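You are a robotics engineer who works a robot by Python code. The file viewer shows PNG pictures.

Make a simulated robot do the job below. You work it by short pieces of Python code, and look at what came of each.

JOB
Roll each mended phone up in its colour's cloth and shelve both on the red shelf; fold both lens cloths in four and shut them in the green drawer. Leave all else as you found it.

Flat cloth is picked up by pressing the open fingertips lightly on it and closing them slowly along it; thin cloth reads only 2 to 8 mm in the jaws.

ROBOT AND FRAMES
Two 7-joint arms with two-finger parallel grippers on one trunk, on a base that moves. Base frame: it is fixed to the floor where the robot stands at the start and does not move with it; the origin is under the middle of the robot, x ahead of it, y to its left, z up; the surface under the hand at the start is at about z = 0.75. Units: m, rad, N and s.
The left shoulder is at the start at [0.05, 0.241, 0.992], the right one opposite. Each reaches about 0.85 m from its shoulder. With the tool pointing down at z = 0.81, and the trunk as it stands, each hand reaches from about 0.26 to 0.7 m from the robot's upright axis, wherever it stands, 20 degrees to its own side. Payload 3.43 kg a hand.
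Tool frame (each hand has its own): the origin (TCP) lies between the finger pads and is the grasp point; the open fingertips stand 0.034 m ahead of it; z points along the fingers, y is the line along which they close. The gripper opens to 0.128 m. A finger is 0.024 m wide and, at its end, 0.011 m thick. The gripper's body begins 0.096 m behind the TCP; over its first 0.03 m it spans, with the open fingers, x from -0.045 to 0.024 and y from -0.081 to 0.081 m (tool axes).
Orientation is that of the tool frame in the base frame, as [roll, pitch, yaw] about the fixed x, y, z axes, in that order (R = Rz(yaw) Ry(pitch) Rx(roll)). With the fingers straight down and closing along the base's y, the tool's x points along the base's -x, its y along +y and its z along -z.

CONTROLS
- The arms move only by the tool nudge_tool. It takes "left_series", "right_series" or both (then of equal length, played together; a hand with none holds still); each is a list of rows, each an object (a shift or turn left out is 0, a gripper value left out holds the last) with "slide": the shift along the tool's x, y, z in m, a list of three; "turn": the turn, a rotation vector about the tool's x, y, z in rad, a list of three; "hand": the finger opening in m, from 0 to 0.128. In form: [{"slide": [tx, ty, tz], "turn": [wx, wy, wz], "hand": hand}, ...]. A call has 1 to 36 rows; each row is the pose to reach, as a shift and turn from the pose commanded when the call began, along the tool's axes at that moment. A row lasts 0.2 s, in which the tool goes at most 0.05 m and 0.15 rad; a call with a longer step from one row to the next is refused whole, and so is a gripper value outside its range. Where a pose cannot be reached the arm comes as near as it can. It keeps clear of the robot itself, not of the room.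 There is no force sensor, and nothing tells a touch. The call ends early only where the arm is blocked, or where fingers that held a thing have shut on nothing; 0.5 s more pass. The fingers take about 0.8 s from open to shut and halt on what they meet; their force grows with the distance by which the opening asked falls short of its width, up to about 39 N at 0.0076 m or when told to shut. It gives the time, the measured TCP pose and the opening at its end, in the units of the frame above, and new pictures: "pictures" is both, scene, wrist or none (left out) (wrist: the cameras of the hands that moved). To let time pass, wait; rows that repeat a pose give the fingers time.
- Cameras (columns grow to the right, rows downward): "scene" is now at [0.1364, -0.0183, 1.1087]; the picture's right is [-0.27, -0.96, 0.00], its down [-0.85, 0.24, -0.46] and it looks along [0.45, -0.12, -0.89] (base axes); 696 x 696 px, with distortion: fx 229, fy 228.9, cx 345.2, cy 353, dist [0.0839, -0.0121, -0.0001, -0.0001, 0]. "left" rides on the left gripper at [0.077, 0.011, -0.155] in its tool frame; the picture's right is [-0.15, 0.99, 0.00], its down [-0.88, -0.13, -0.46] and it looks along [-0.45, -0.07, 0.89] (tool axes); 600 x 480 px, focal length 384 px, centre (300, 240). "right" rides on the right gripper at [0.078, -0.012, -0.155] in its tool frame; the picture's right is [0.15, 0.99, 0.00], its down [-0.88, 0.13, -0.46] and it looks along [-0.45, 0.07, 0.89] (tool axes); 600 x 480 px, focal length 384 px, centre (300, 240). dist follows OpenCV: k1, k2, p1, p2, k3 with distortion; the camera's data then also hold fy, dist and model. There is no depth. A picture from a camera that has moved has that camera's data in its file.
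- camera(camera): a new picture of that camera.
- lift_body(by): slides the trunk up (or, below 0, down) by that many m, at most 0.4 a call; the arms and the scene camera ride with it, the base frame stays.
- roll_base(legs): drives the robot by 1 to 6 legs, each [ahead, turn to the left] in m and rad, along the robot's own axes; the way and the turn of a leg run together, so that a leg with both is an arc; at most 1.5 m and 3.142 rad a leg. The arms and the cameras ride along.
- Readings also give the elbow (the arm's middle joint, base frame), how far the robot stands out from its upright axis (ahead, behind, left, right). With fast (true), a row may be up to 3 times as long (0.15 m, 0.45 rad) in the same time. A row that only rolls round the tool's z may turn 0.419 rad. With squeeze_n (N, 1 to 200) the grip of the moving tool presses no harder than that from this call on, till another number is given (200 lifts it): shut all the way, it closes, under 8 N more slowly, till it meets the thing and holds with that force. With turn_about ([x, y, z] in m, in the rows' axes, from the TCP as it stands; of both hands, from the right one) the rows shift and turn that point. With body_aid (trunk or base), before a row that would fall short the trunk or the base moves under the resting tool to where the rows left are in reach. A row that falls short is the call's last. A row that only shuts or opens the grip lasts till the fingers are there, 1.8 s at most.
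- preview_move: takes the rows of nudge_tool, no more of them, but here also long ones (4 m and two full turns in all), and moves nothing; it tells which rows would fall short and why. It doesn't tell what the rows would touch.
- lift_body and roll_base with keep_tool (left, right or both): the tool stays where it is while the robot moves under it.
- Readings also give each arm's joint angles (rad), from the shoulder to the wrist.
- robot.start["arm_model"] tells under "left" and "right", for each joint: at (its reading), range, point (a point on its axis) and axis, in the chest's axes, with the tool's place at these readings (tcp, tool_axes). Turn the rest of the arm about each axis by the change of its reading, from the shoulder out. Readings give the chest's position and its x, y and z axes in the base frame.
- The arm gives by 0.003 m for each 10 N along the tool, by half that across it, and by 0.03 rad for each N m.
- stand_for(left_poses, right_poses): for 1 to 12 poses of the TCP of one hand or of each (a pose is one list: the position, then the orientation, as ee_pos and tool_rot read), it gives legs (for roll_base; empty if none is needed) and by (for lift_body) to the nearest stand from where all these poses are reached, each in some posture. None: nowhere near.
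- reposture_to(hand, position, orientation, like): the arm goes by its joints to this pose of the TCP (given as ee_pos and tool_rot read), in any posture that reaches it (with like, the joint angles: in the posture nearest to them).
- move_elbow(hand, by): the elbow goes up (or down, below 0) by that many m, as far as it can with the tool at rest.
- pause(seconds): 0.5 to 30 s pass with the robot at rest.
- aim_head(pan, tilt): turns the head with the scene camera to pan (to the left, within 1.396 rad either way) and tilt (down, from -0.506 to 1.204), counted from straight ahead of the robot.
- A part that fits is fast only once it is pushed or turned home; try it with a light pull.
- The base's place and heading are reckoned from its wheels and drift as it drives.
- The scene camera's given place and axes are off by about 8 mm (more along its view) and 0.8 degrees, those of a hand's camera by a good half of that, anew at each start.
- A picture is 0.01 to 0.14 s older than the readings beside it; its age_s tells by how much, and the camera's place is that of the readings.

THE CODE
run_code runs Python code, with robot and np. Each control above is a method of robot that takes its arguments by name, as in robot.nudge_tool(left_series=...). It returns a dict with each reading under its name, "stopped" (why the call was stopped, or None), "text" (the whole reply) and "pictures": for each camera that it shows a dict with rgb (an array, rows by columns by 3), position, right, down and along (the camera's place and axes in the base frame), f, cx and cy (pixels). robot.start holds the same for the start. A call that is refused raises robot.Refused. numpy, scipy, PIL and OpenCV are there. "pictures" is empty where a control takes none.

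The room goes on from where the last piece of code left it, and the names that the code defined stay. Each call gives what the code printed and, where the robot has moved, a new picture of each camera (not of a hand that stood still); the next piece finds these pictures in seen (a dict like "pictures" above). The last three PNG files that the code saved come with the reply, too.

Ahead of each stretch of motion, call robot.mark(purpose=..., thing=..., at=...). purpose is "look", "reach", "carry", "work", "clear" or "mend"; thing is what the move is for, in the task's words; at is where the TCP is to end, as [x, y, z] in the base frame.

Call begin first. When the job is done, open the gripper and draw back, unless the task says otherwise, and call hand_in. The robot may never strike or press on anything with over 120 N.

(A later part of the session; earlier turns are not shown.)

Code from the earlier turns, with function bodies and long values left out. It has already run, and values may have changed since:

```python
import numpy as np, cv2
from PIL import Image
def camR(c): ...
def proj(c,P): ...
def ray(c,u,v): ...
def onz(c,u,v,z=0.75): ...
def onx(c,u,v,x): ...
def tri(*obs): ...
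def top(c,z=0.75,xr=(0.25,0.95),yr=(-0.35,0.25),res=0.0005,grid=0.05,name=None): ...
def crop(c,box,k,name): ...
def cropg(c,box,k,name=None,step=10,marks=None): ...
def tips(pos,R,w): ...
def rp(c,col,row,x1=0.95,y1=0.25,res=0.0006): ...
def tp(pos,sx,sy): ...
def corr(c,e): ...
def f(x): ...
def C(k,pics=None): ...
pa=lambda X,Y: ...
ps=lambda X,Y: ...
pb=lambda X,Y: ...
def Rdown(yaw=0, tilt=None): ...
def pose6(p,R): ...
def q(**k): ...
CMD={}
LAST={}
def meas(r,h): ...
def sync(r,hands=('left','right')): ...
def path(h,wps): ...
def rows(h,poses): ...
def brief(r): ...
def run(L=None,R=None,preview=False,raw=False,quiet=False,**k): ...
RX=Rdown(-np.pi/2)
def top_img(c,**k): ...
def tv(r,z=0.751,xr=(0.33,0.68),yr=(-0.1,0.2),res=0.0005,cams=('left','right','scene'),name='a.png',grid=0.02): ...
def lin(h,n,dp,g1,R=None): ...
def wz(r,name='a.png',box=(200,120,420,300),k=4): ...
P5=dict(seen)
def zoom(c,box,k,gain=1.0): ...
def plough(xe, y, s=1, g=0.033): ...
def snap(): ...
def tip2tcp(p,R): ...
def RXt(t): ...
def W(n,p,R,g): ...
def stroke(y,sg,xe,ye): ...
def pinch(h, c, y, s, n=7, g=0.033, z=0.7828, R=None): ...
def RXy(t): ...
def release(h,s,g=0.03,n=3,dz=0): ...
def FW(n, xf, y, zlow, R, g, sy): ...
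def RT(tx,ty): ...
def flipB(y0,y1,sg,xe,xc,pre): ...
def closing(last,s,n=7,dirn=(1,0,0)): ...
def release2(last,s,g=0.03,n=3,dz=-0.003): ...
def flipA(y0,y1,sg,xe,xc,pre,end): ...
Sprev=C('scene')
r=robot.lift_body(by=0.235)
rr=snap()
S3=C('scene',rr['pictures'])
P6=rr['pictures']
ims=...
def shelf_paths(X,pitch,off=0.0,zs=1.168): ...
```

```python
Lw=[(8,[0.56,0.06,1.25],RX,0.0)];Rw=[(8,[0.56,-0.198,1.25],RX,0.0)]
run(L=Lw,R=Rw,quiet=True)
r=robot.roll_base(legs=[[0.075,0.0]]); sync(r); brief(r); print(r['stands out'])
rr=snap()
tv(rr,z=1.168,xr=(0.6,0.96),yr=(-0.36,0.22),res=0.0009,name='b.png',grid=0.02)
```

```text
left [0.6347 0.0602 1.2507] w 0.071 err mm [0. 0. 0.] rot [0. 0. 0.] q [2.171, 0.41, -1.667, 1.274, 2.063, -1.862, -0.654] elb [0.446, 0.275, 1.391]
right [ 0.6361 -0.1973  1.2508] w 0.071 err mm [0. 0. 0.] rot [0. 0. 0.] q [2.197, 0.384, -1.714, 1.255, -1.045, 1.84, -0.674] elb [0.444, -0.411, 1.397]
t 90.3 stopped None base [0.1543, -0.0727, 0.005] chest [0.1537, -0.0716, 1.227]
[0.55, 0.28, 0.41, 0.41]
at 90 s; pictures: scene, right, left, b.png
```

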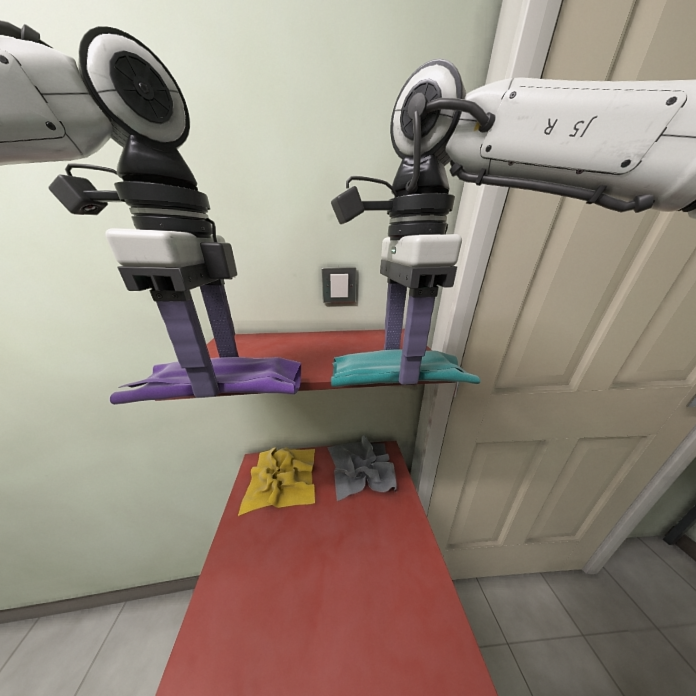

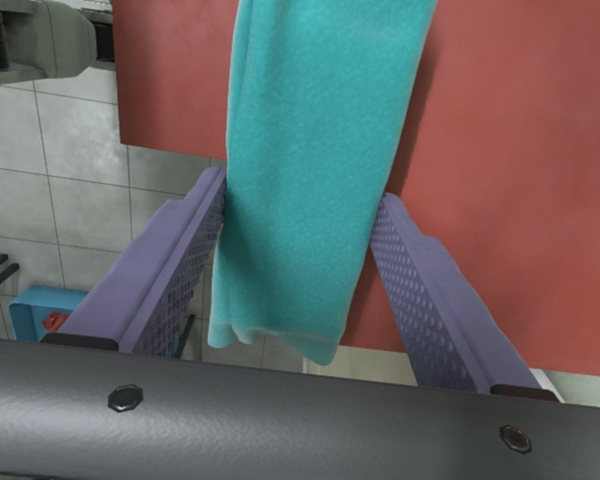

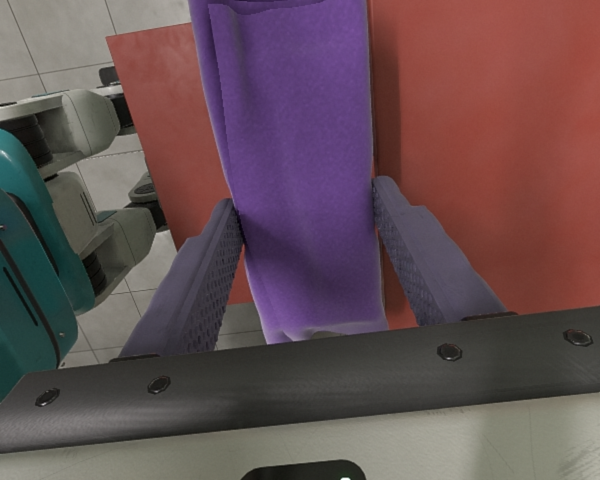

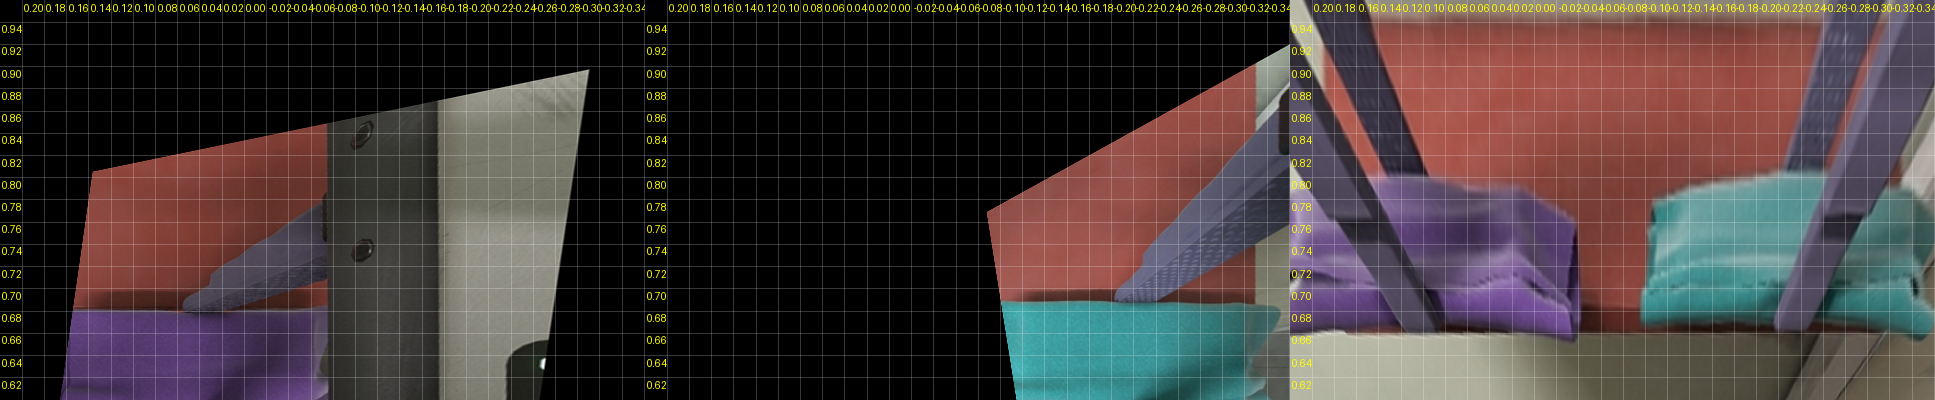

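```python
cR=C('right',rr['pictures']); print([onz(cR,u,v,1.168).round(4) for u,v in((345,346),(599,375))],cR['position'])
Rp=RXy(-0.05)
Lw=[W(6,[0.752,0.053,1.200],Rp,0.0),W(5,[0.762,0.052,1.1705],Rp,0.0)]
Rw=[W(6,[0.752,-0.188,1.200],Rp,0.0),W(5,[0.762,-0.187,1.1705],Rp,0.0)]
p=run(L=Lw,R=Rw,preview=True)
if 'every row is in reach' in p['text']:
    r=run(L=Lw,R=Rw,pictures='both')
```

```text
[array([ 0.692 , -0.3292,  1.168 ]), array([ 0.9028, -0.3285,  1.168 ])] [ 0.6234 -0.1278  1.3924]
left 11 max step 0.0281 0.008
right 11 max step 0.0278 0.008
every row is in reach
left [0.7602 0.0517 1.2065] w 0.071 err mm [-0.1 -0.3  2. ] rot [ 0.    -0.001  0.003] q [1.993, 0.077, -1.747, 0.567, 1.895, -1.806, -1.072] elb [0.489, 0.173, 1.352]
right [ 0.7597 -0.1874  1.2064] w 0.071 err mm [-0.6 -0.4  1.9] rot [-0.003 -0.001  0.003] q [2.0, 0.049, -1.777, 0.545, -1.218, 1.801, -1.079] elb [0.488, -0.308, 1.354]
t 92.8 stopped None base [0.1544, -0.0728, 0.005] chest [0.1536, -0.0718, 1.2281]
at 93 s; pictures: scene, right, left
```

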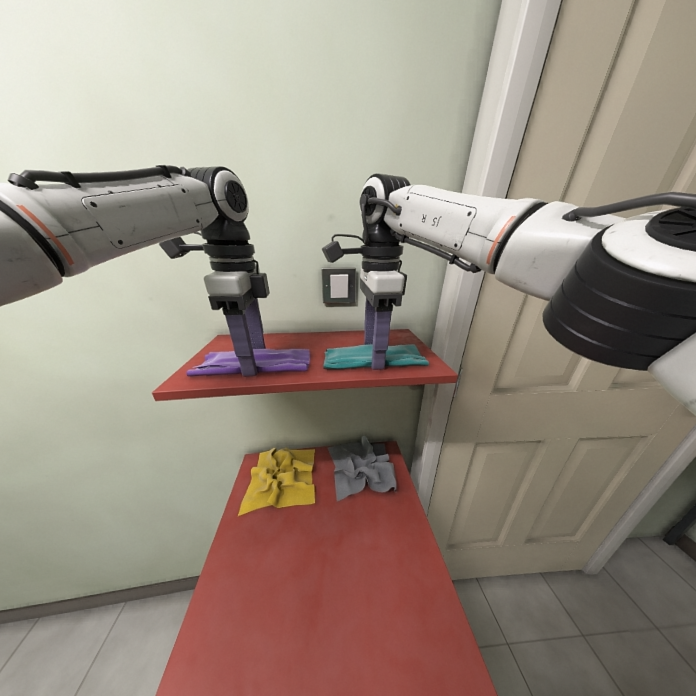

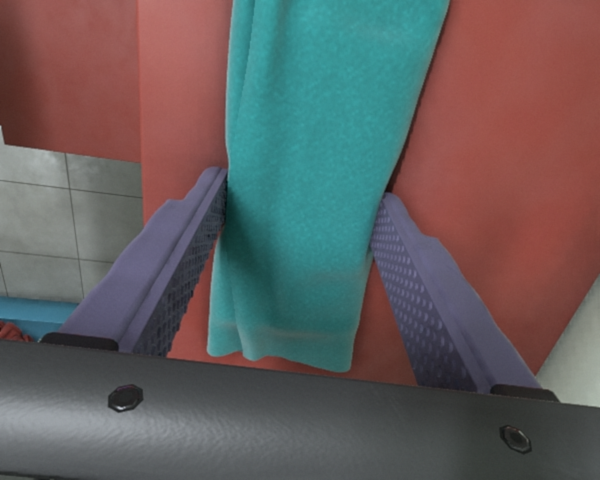

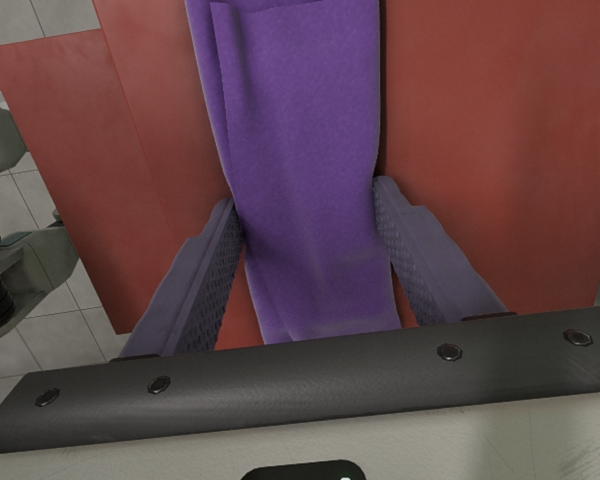

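```python
P7=dict(seen)
def bright(im,g): return np.clip(im.astype(float)*g,0,255).astype(np.uint8)
A1=top_img(C('left',P6),z=0.755,xr=(0.70,0.96),yr=(-0.33,0.19),res=0.0004,grid=0.02)
A2=top_img(C('right',P6),z=0.755,xr=(0.70,0.96),yr=(-0.33,0.19),res=0.0004,grid=0.02)
Image.fromarray(np.vstack([bright(A1,1.3),bright(A2,1.2)])).save('a.png')
A3=top_img(C('scene',P7),z=0.755,xr=(0.70,0.96),yr=(-0.33,0.19),res=0.0004,grid=0.02)
Image.fromarray(bright(A3,1.5)).save('b.png')
```

```text
at 93 s; pictures: a.png, b.png
```

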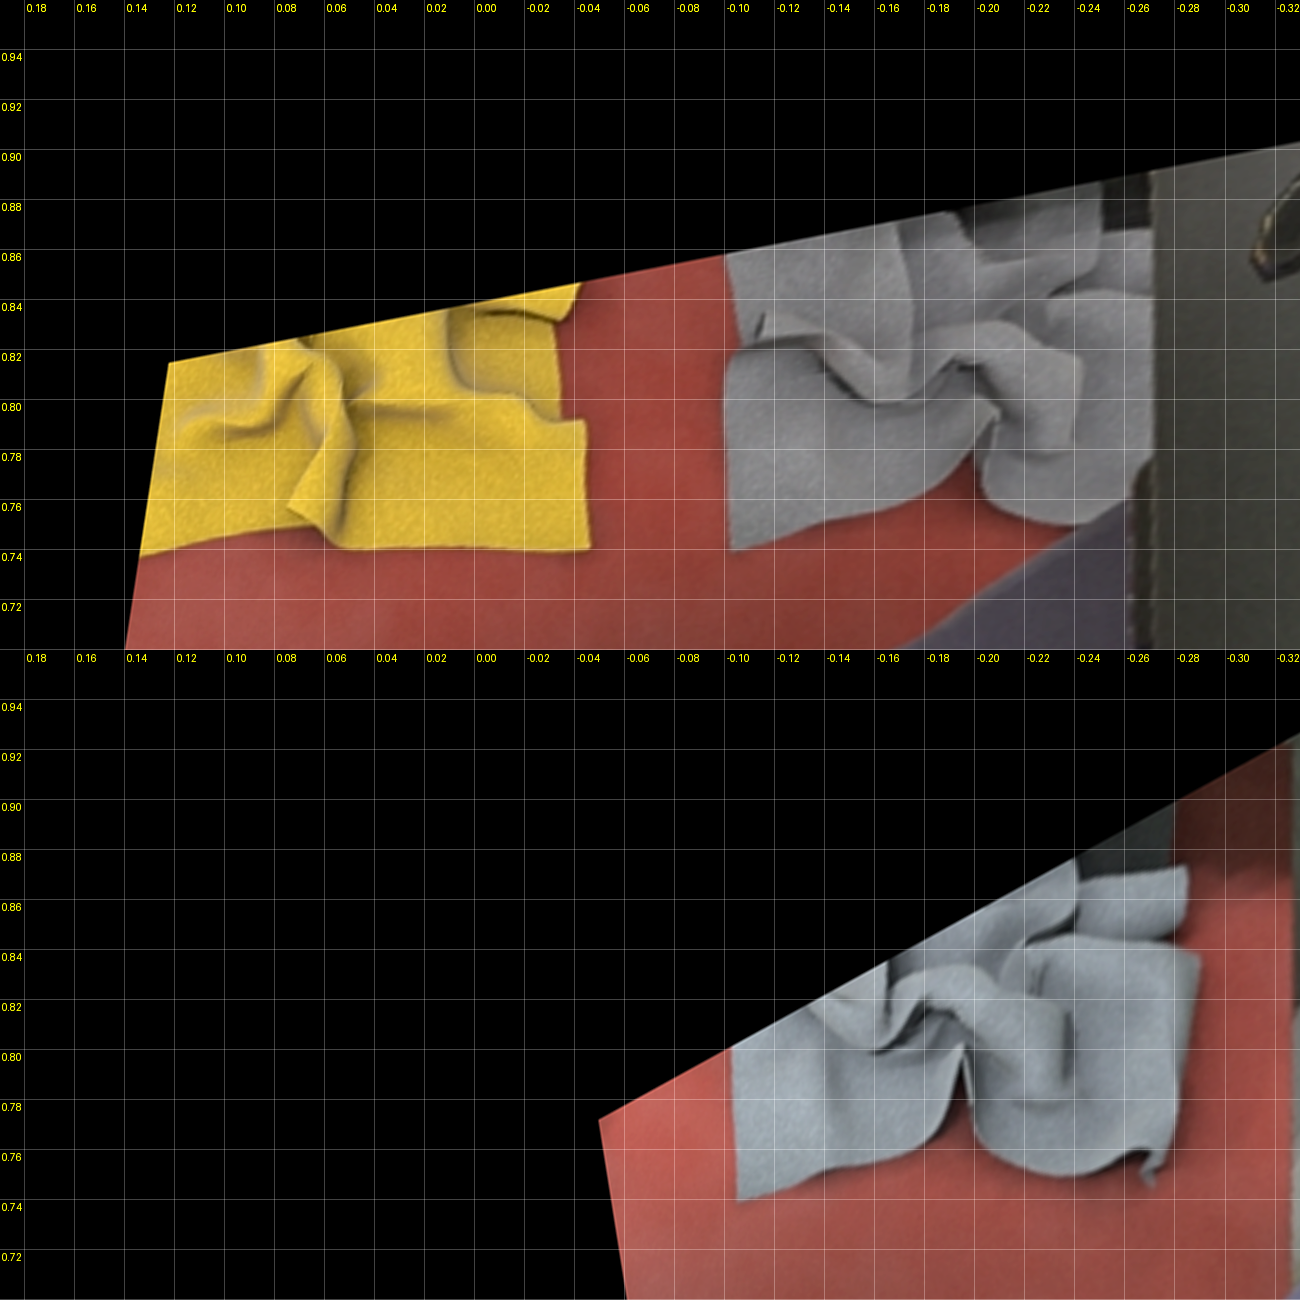

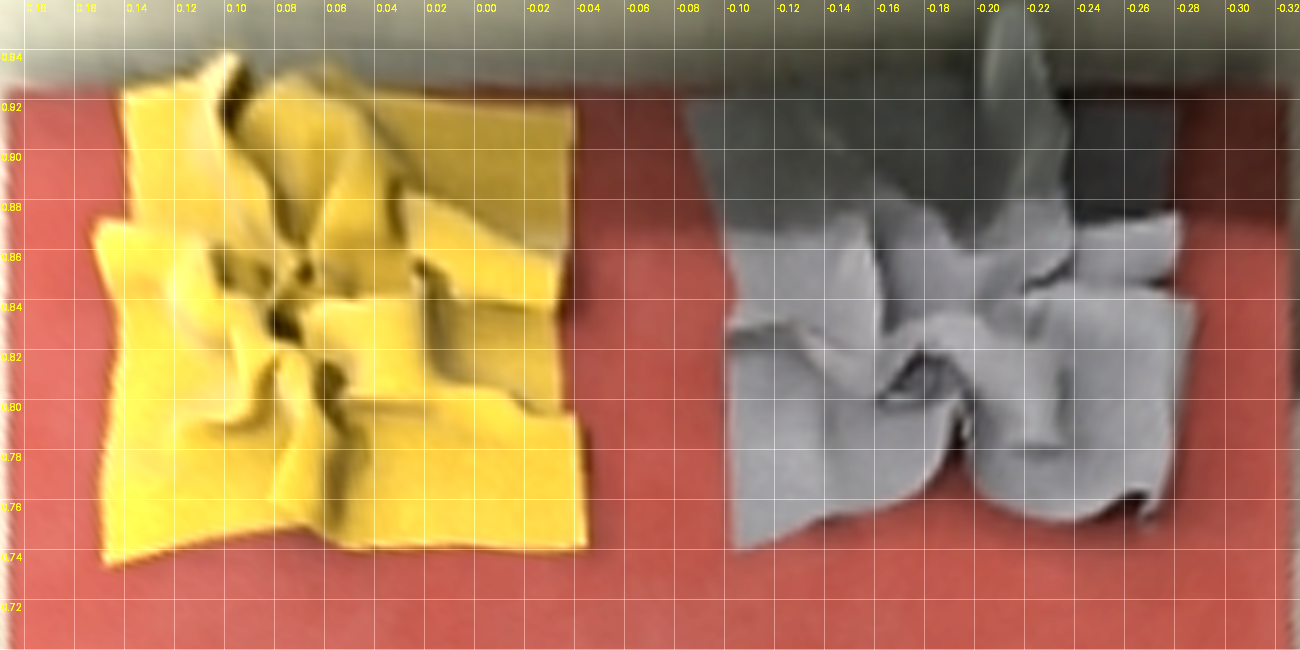

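```python
robot.mark(purpose="clear",thing="rolled-up phones on the red shelf",at=[0.66,0.06,1.26])
def ret(y): return [W(1,[0.762,y,1.1735],Rp,0.1),W(1,[0.762,y,1.1735],Rp,0.1),W(4,[0.76,y,1.205],RXy(-0.22),0.1),W(5,[0.67,y,1.222],RXy(-0.3),0.1)]
Lw=ret(0.052)[:1];Rw=ret(-0.187)[:1]
run(L=[(1,CMD['left'][0]+[0,0,0.002],None,0.1)],R=[(1,CMD['right'][0]+[0,0,0.002],None,0.1)],quiet=True)
print(LAST['r']['left_grip_width'],LAST['r']['right_grip_width'])
Lw=ret(0.052)[2:];Rw=ret(-0.187)[2:]
p=run(L=Lw,R=Rw,preview=True)
if 'every row is in reach' in p['text']:
    r=run(L=Lw,R=Rw,pictures='both')
    tv(r,z=1.18,xr=(0.66,0.86),yr=(-0.34,0.2),res=0.0008,name='b.png',grid=0.02)
```

```text
0.0998 0.0998
left 9 max step 0.0269 0.043
right 9 max step 0.0269 0.043
every row is in reach
left [0.6607 0.0525 1.2542] w 0.1001 err mm [ 0.7  0.5 -0.3] rot [-0.003 -0.001  0.003] q [2.238, 0.478, -1.7, 1.487, 1.892, -1.641, -0.565] elb [0.429, 0.294, 1.401]
right [ 0.6611 -0.1868  1.2539] w 0.1001 err mm [ 1.1  0.2 -0.6] rot [-0.002 -0.002  0.003] q [2.262, 0.449, -1.735, 1.477, -1.225, 1.614, -0.569] elb [0.428, -0.43, 1.408]
t 96.0 stopped None base [0.1544, -0.0728, 0.005] chest [0.1546, -0.0716, 1.2272]
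at 96 s; pictures: scene, right, left
```

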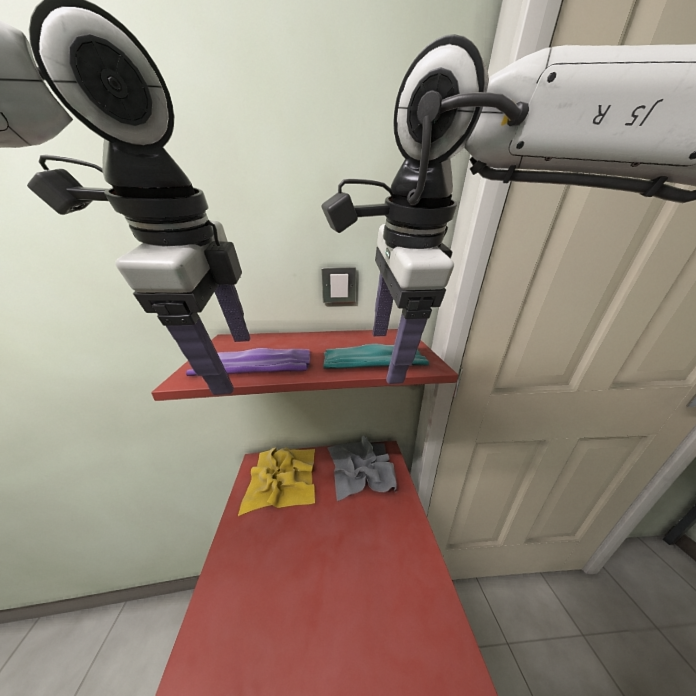

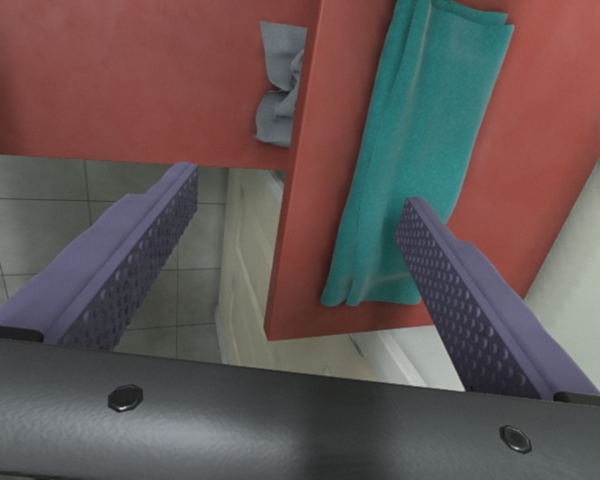

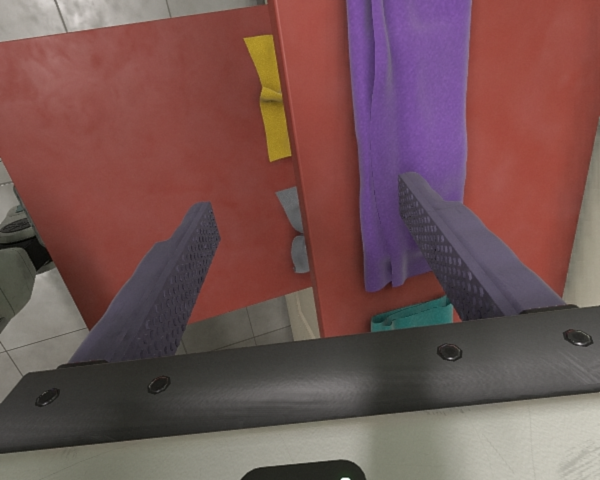

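```python
robot.mark(purpose="reach",thing="yellow lens cloth",at=[0.745,0.13,0.79])
r=robot.roll_base(legs=[[-0.075,0.0]]); sync(r)
print(r['left_ee_pos'],r['right_ee_pos'])
assert max(r['left_ee_pos'][0],r['right_ee_pos'][0])<0.595
r=robot.lift_body(by=-0.147); sync(r); brief(r)
rr=snap()
Image.fromarray(np.vstack([bright(top_img(C(k,rr['pictures']),z=0.753,xr=(0.68,0.96),yr=(-0.33,0.19),res=0.0005,grid=0.02),1.3) for k in('left','right')])).save('a.png')
```

```text
[0.5864, 0.0523, 1.2541] [0.5867, -0.1868, 1.2538]
left [0.5857 0.0522 1.1086] w 0.1001 err mm [0. 0. 0.] rot [0. 0. 0.] q [2.236, 0.475, -1.696, 1.482, 1.892, -1.644, -0.567] elb [0.355, 0.293, 1.254]
right [ 0.5859 -0.1867  1.1079] w 0.1001 err mm [0. 0. 0.] rot [0. 0. 0.] q [2.26, 0.449, -1.731, 1.475, -1.225, 1.616, -0.571] elb [0.354, -0.43, 1.261]
t 99.9 stopped None base [0.0784, -0.0727, 0.003] chest [0.0794, -0.072, 1.0805]
at 100 s; pictures: scene, right, left, a.png
```

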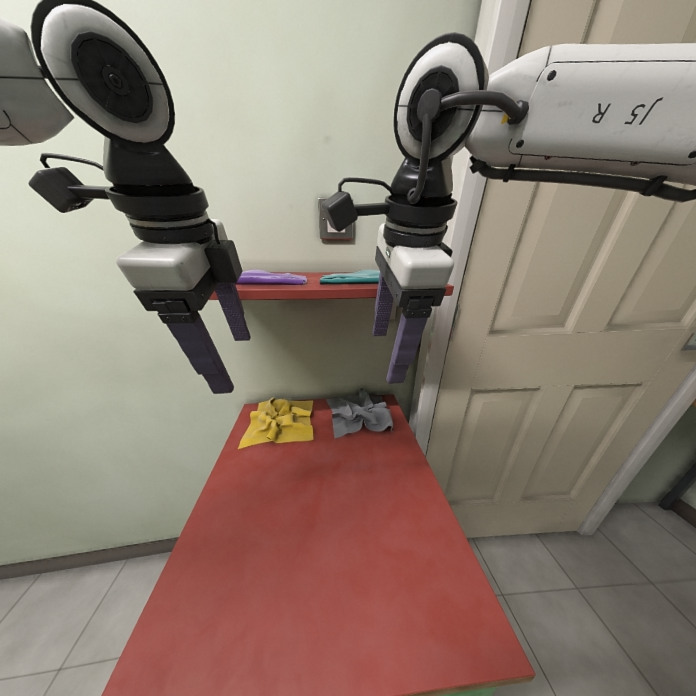

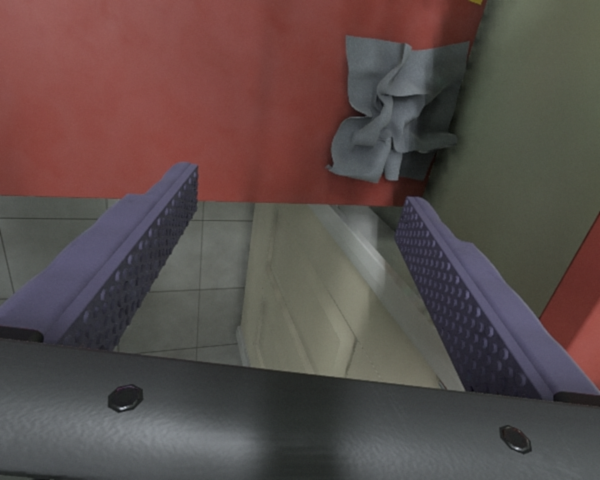

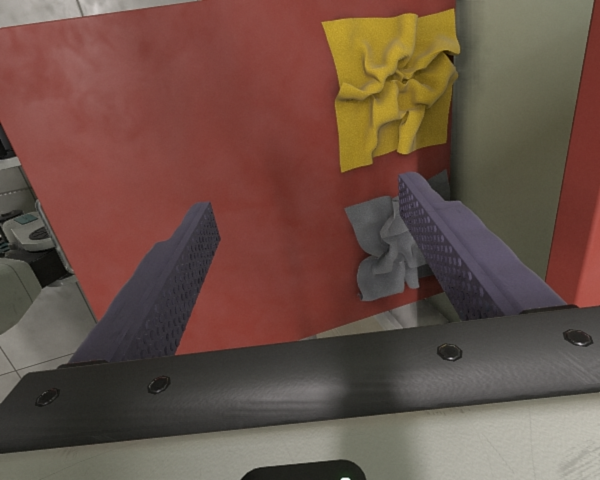

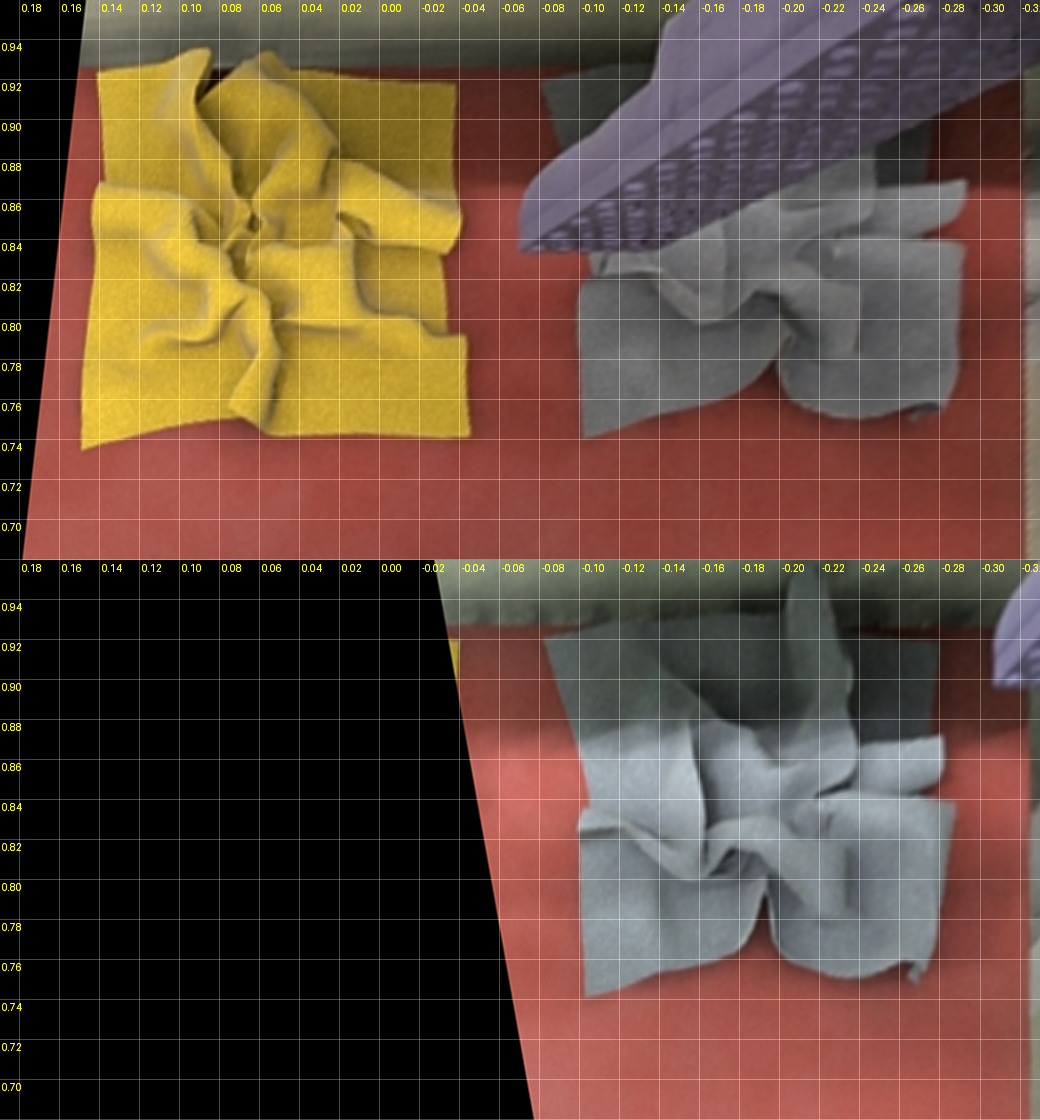

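```python
RLf=RT(-0.04,-0.5);RRf=RT(0.04,-0.5)
Lw=[W(7,[0.62,0.11,0.86],RT(-0.03,-0.42),0.0),FW(4,0.748,0.130,0.785,RLf,0.0,-1),FW(4,0.764,0.130,0.7488,RLf,0.0,-1)]
Rw=[W(7,[0.62,-0.07,0.86],RT(0.03,-0.42),0.0),FW(4,0.752,-0.028,0.785,RRf,0.0,-1),FW(4,0.769,-0.027,0.7488,RRf,0.0,-1)]
p=run(L=Lw,R=Rw,preview=True)
```

```text
left 15 max step 0.0453 0.02
right 15 max step 0.0479 0.02
every row is in reach
at 100 s; pictures: scene
```

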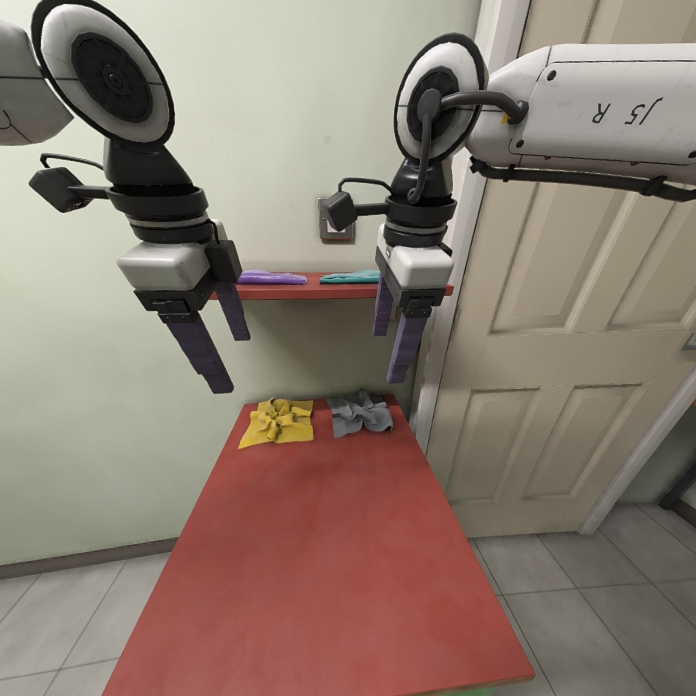

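```python
r=run(L=Lw,R=Rw,pictures='both')
e=[(meas(r,h)[0]-CMD[h][0])[2] for h in('left','right')]
assert min(e)>0.0008 and max(e)<0.005, e
robot.mark(purpose="work",thing="spread the yellow lens cloth",at=[0.41,0.128,0.784])
Lw=[FW(6,0.62,0.130,0.7488,RT(-0.02,-0.36),0.0,-1),FW(9,0.41,0.128,0.7488,RXy(-0.1),0.0,-1)]
Rw=[FW(6,0.62,-0.055,0.7488,RT(0.02,-0.36),0.0,-1),FW(9,0.41,-0.078,0.7488,RXy(-0.1),0.0,-1)]
r=run(L=Lw,R=Rw,pictures='both')
tv(r,z=0.752,xr=(0.34,0.72),yr=(-0.16,0.2),res=0.0006,name='b.png',grid=0.02)
```

```text
left [0.7422 0.1308 0.7923] w 0.0286 err mm [-5.5 -0.4  7.9] rot [0.003 0.014 0.003] q [1.63, 0.531, -1.953, 1.278, 1.361, -0.888, -0.667] elb [0.406, 0.31, 1.089]
right [ 0.7477 -0.0279  0.7918] w 0.0283 err mm [-5.   0.3  7.4] rot [-0.005  0.009  0.001] q [1.56, -0.182, -1.976, 0.696, -1.665, 0.984, -0.552] elb [0.431, -0.239, 1.069]
t 103.7 stopped None base [0.0784, -0.0727, 0.003] chest [0.0757, -0.0724, 1.0804]
Traceback (most recent call last):
  File "code48", line 4, in <module>
    assert min(e)>0.0008 and max(e)<0.005, e
           ^^^^^^^^^^^^^^^^^^^^^^^^^^^^^^
AssertionError: [np.float64(0.007936725406238798), np.float64(0.007436725406238742)]
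at 104 s; pictures: scene, right, left
```

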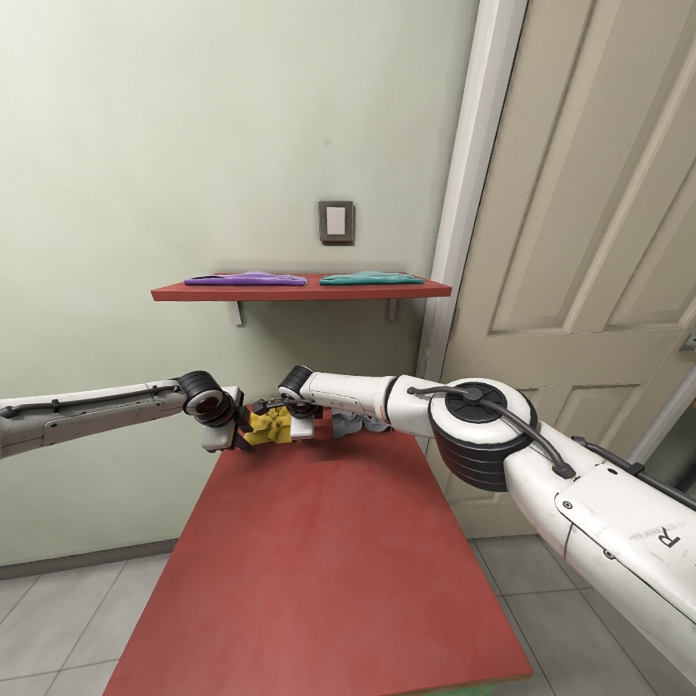

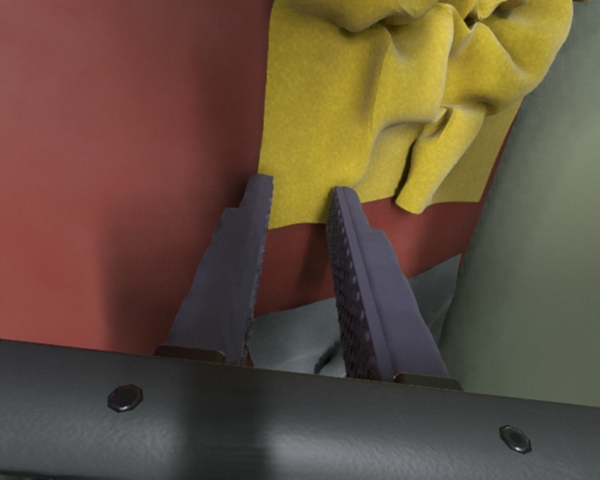

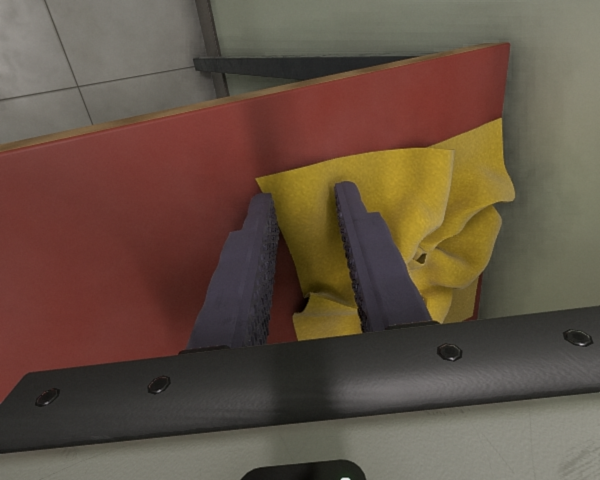

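```python
robot.mark(purpose="mend",thing="fingertips onto the yellow lens cloth's corners",at=[0.748,0.13,0.784])
def up(h,dz,dx=0): return CMD[h][0]+np.array([dx,0,dz])
Lw=[(2,up('left',0.018,-0.003),None,0.028),FW(3,0.764,0.130,0.760,RLf,0.0,-1),FW(3,0.764,0.130,0.7488,RLf,0.0,-1)]
Rw=[(2,up('right',0.018,-0.003),None,0.028),FW(3,0.769,-0.027,0.760,RRf,0.0,-1),FW(3,0.769,-0.027,0.7488,RRf,0.0,-1)]
r=run(L=Lw,R=Rw,pictures='both',squeeze_n=200)
```

```text
left [0.7478 0.1311 0.7862] w 0.0 err mm [ 0.1 -0.1  1.8] rot [ 0.002 -0.003 -0.002] q [1.637, 0.527, -1.979, 1.278, 1.353, -0.852, -0.653] elb [0.406, 0.309, 1.089]
right [ 0.7523 -0.0276  0.7859] w 0.0 err mm [-0.4  0.6  1.5] rot [ 0.004 -0.001 -0.002] q [1.555, -0.178, -1.979, 0.702, -1.677, 0.965, -0.538] elb [0.431, -0.24, 1.066]
t 105.9 stopped None base [0.0784, -0.0727, 0.003] chest [0.0789, -0.0721, 1.079]
at 106 s; pictures: scene, right, left
```

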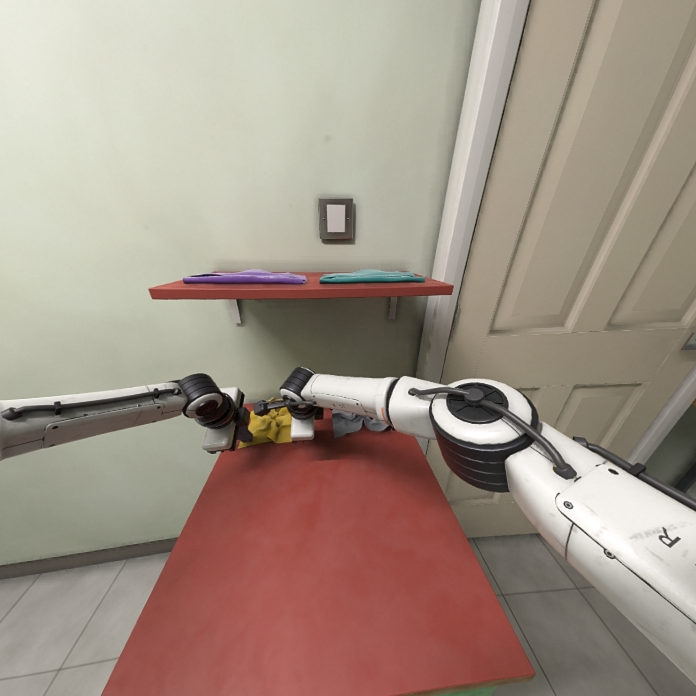

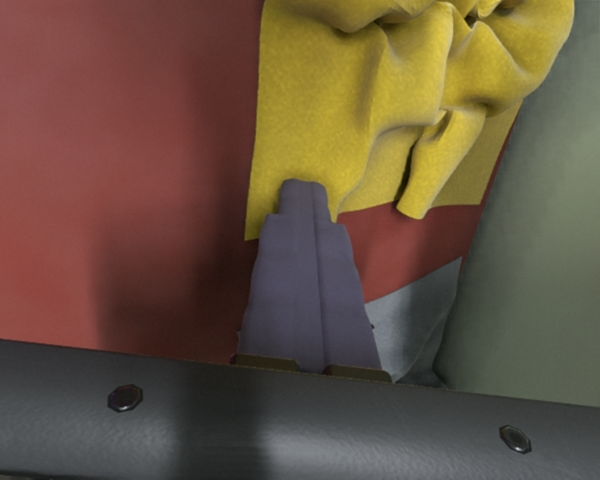

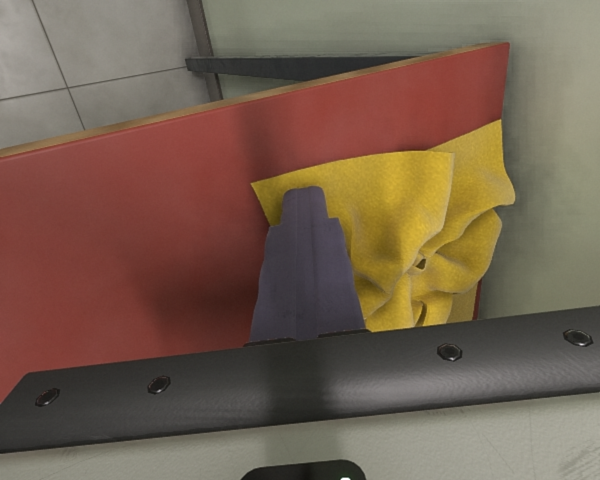

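```python
robot.mark(purpose="work",thing="spread the yellow lens cloth",at=[0.41,0.128,0.784])
Lw=[FW(7,0.62,0.130,0.748,RT(-0.02,-0.36),0.0,-1),FW(10,0.41,0.128,0.748,RXy(-0.1),0.0,-1)]
Rw=[FW(7,0.62,-0.052,0.748,RT(0.02,-0.36),0.0,-1),FW(10,0.41,-0.074,0.748,RXy(-0.1),0.0,-1)]
r=run(L=Lw,R=Rw,pictures='both')
tv(r,z=0.752,xr=(0.34,0.72),yr=(-0.16,0.2),res=0.0006,name='b.png',grid=0.02)
```

```text
left [0.4086 0.1271 0.786 ] w 0.0 err mm [ 2.  -0.9  3.1] rot [ 0.    -0.009  0.005] q [1.81, 0.922, -2.084, 2.379, 1.323, -1.234, -0.087] elb [0.327, 0.406, 1.119]
right [ 0.4081 -0.073   0.7858] w 0.0 err mm [1.5 1.  2.9] rot [ 0.002 -0.01   0.002] q [1.812, 0.152, -1.983, 2.039, -1.632, 1.161, 0.3] elb [0.432, -0.342, 1.146]
t 109.7 stopped None base [0.0785, -0.0727, 0.003] chest [0.079, -0.0722, 1.0806]
at 110 s; pictures: scene, right, left, b.png
```

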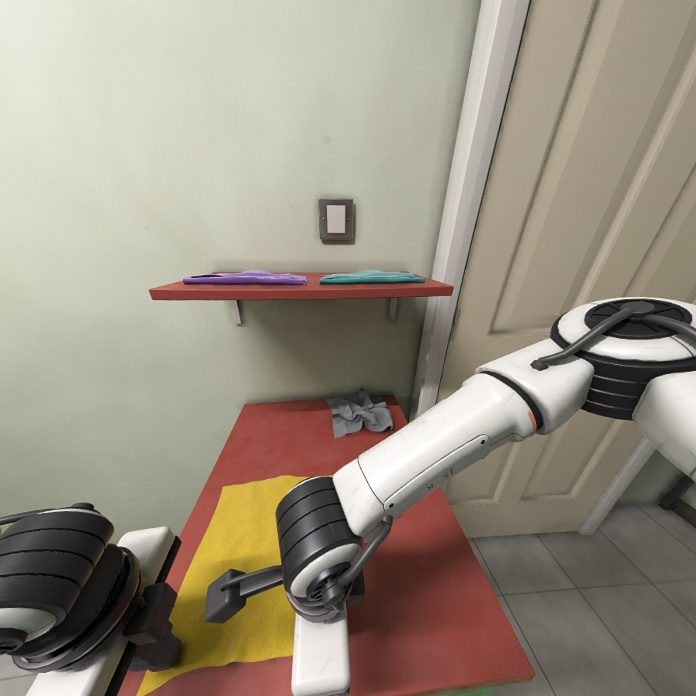

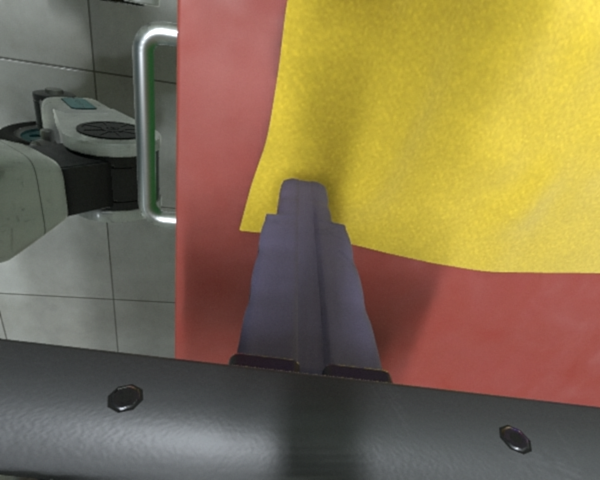

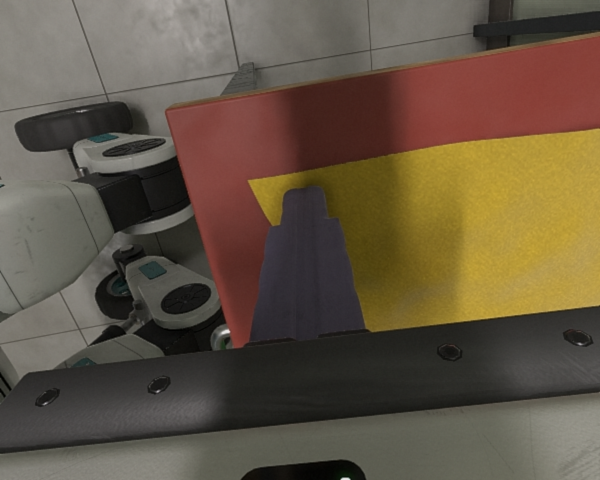

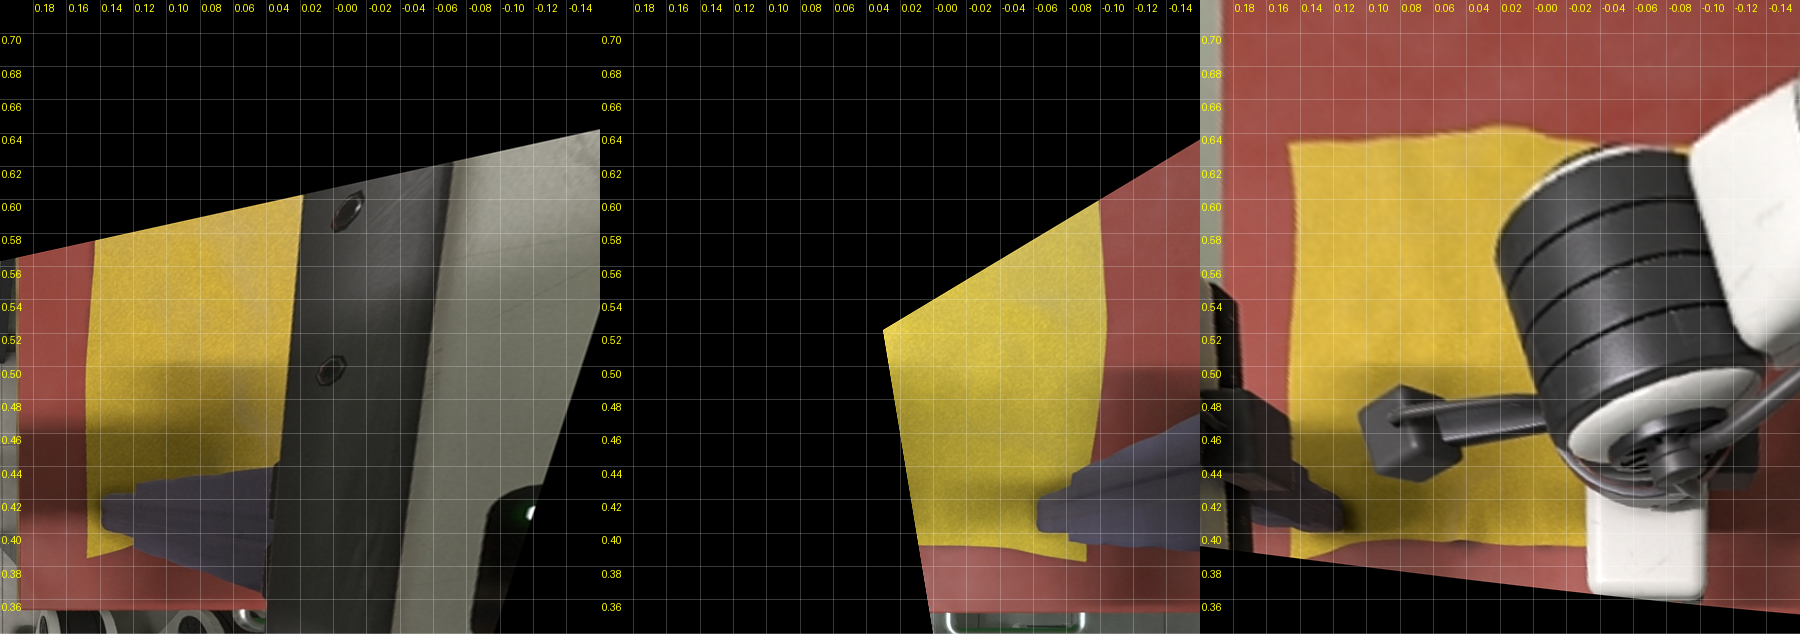

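```python
def hand_pts(p,R):
    P=[[x,y,z] for x in(-0.045,-0.01,0.024) for y in np.linspace(-0.081,0.081,7) for z in(-0.096,-0.126,-0.16)]
    P+=[[0.078+a,b,-0.165+c] for a in(-0.025,0.025) for b in(-0.03,0.03) for c in(-0.025,0.02)]
    P+=[[0.048*np.cos(a),0.048*np.sin(a),z] for a in np.linspace(0,6.28,9) for z in(-0.18,-0.236,-0.28)]
    P+=[[x,y,z] for x in(-0.012,0.012) for y in(-0.03,0,0.03) for z in(0.034,-0.03,-0.09)]
    return p+np.array(P)@R.T
def gap(Lw,Rw,raw=False):
    A=Lw if raw else path('left',Lw);B=Rw if raw else path('right',Rw)
    return np.array([np.linalg.norm(hand_pts(*a[:2])[:,None]-hand_pts(*b[:2])[None],axis=2).min() for a,b in zip(A,B)]).round(3)
R0=Rdown(0)
robot.mark(purpose="reach",thing="middle line of the yellow lens cloth",at=[0.628,0.025,0.81])
Lw=[(2,[0.415,0.13,0.805],RXy(-0.07),0.008),(6,[0.585,0.11,0.82],Rdown(-0.8),0.036),(7,[0.628,0.025,0.812],R0,0.036)]
Rw=[(2,[0.408,-0.074,0.805],RXy(-0.07),0.008),(6,[0.408,-0.06,0.82],Rdown(-0.8),0.036),(7,[0.408,0.027,0.812],R0,0.036)]
print(gap(Lw,Rw))
p=run(L=Lw,R=Rw,preview=True)
if 'every row is in reach' in p['text'] and gap(Lw,Rw).min()>0.02:
    r=run(L=Lw,R=Rw,pictures='both')
    tv(r,z=0.751,xr=(0.34,0.72),yr=(-0.16,0.2),res=0.0006,name='b.png',grid=0.02)
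```

```text
[0.057 0.058 0.052 0.035 0.046 0.051 0.073 0.083 0.079 0.066 0.071 0.053 0.05  0.067 0.074]
left 15 max step 0.0378 0.129
right 15 max step 0.0177 0.129
every row is in reach
left [0.6278 0.0245 0.8109] w 0.0359 err mm [-0.2 -0.5 -1.1] rot [0.    0.004 0.006] q [1.728, 0.283, -1.953, 1.234, 1.834, -1.309, 0.892] elb [0.43, 0.238, 1.12]
right [0.4078 0.0278 0.812 ] w 0.0361 err mm [-0.2  0.8  0. ] rot [0.004 0.002 0.004] q [1.724, -0.098, -1.805, 1.662, -1.436, 1.309, -1.421] elb [0.433, -0.263, 1.122]
t 113.2 stopped None base [0.0785, -0.0727, 0.003] chest [0.0795, -0.0721, 1.08]
at 113 s; pictures: scene, right, left, b.png
```

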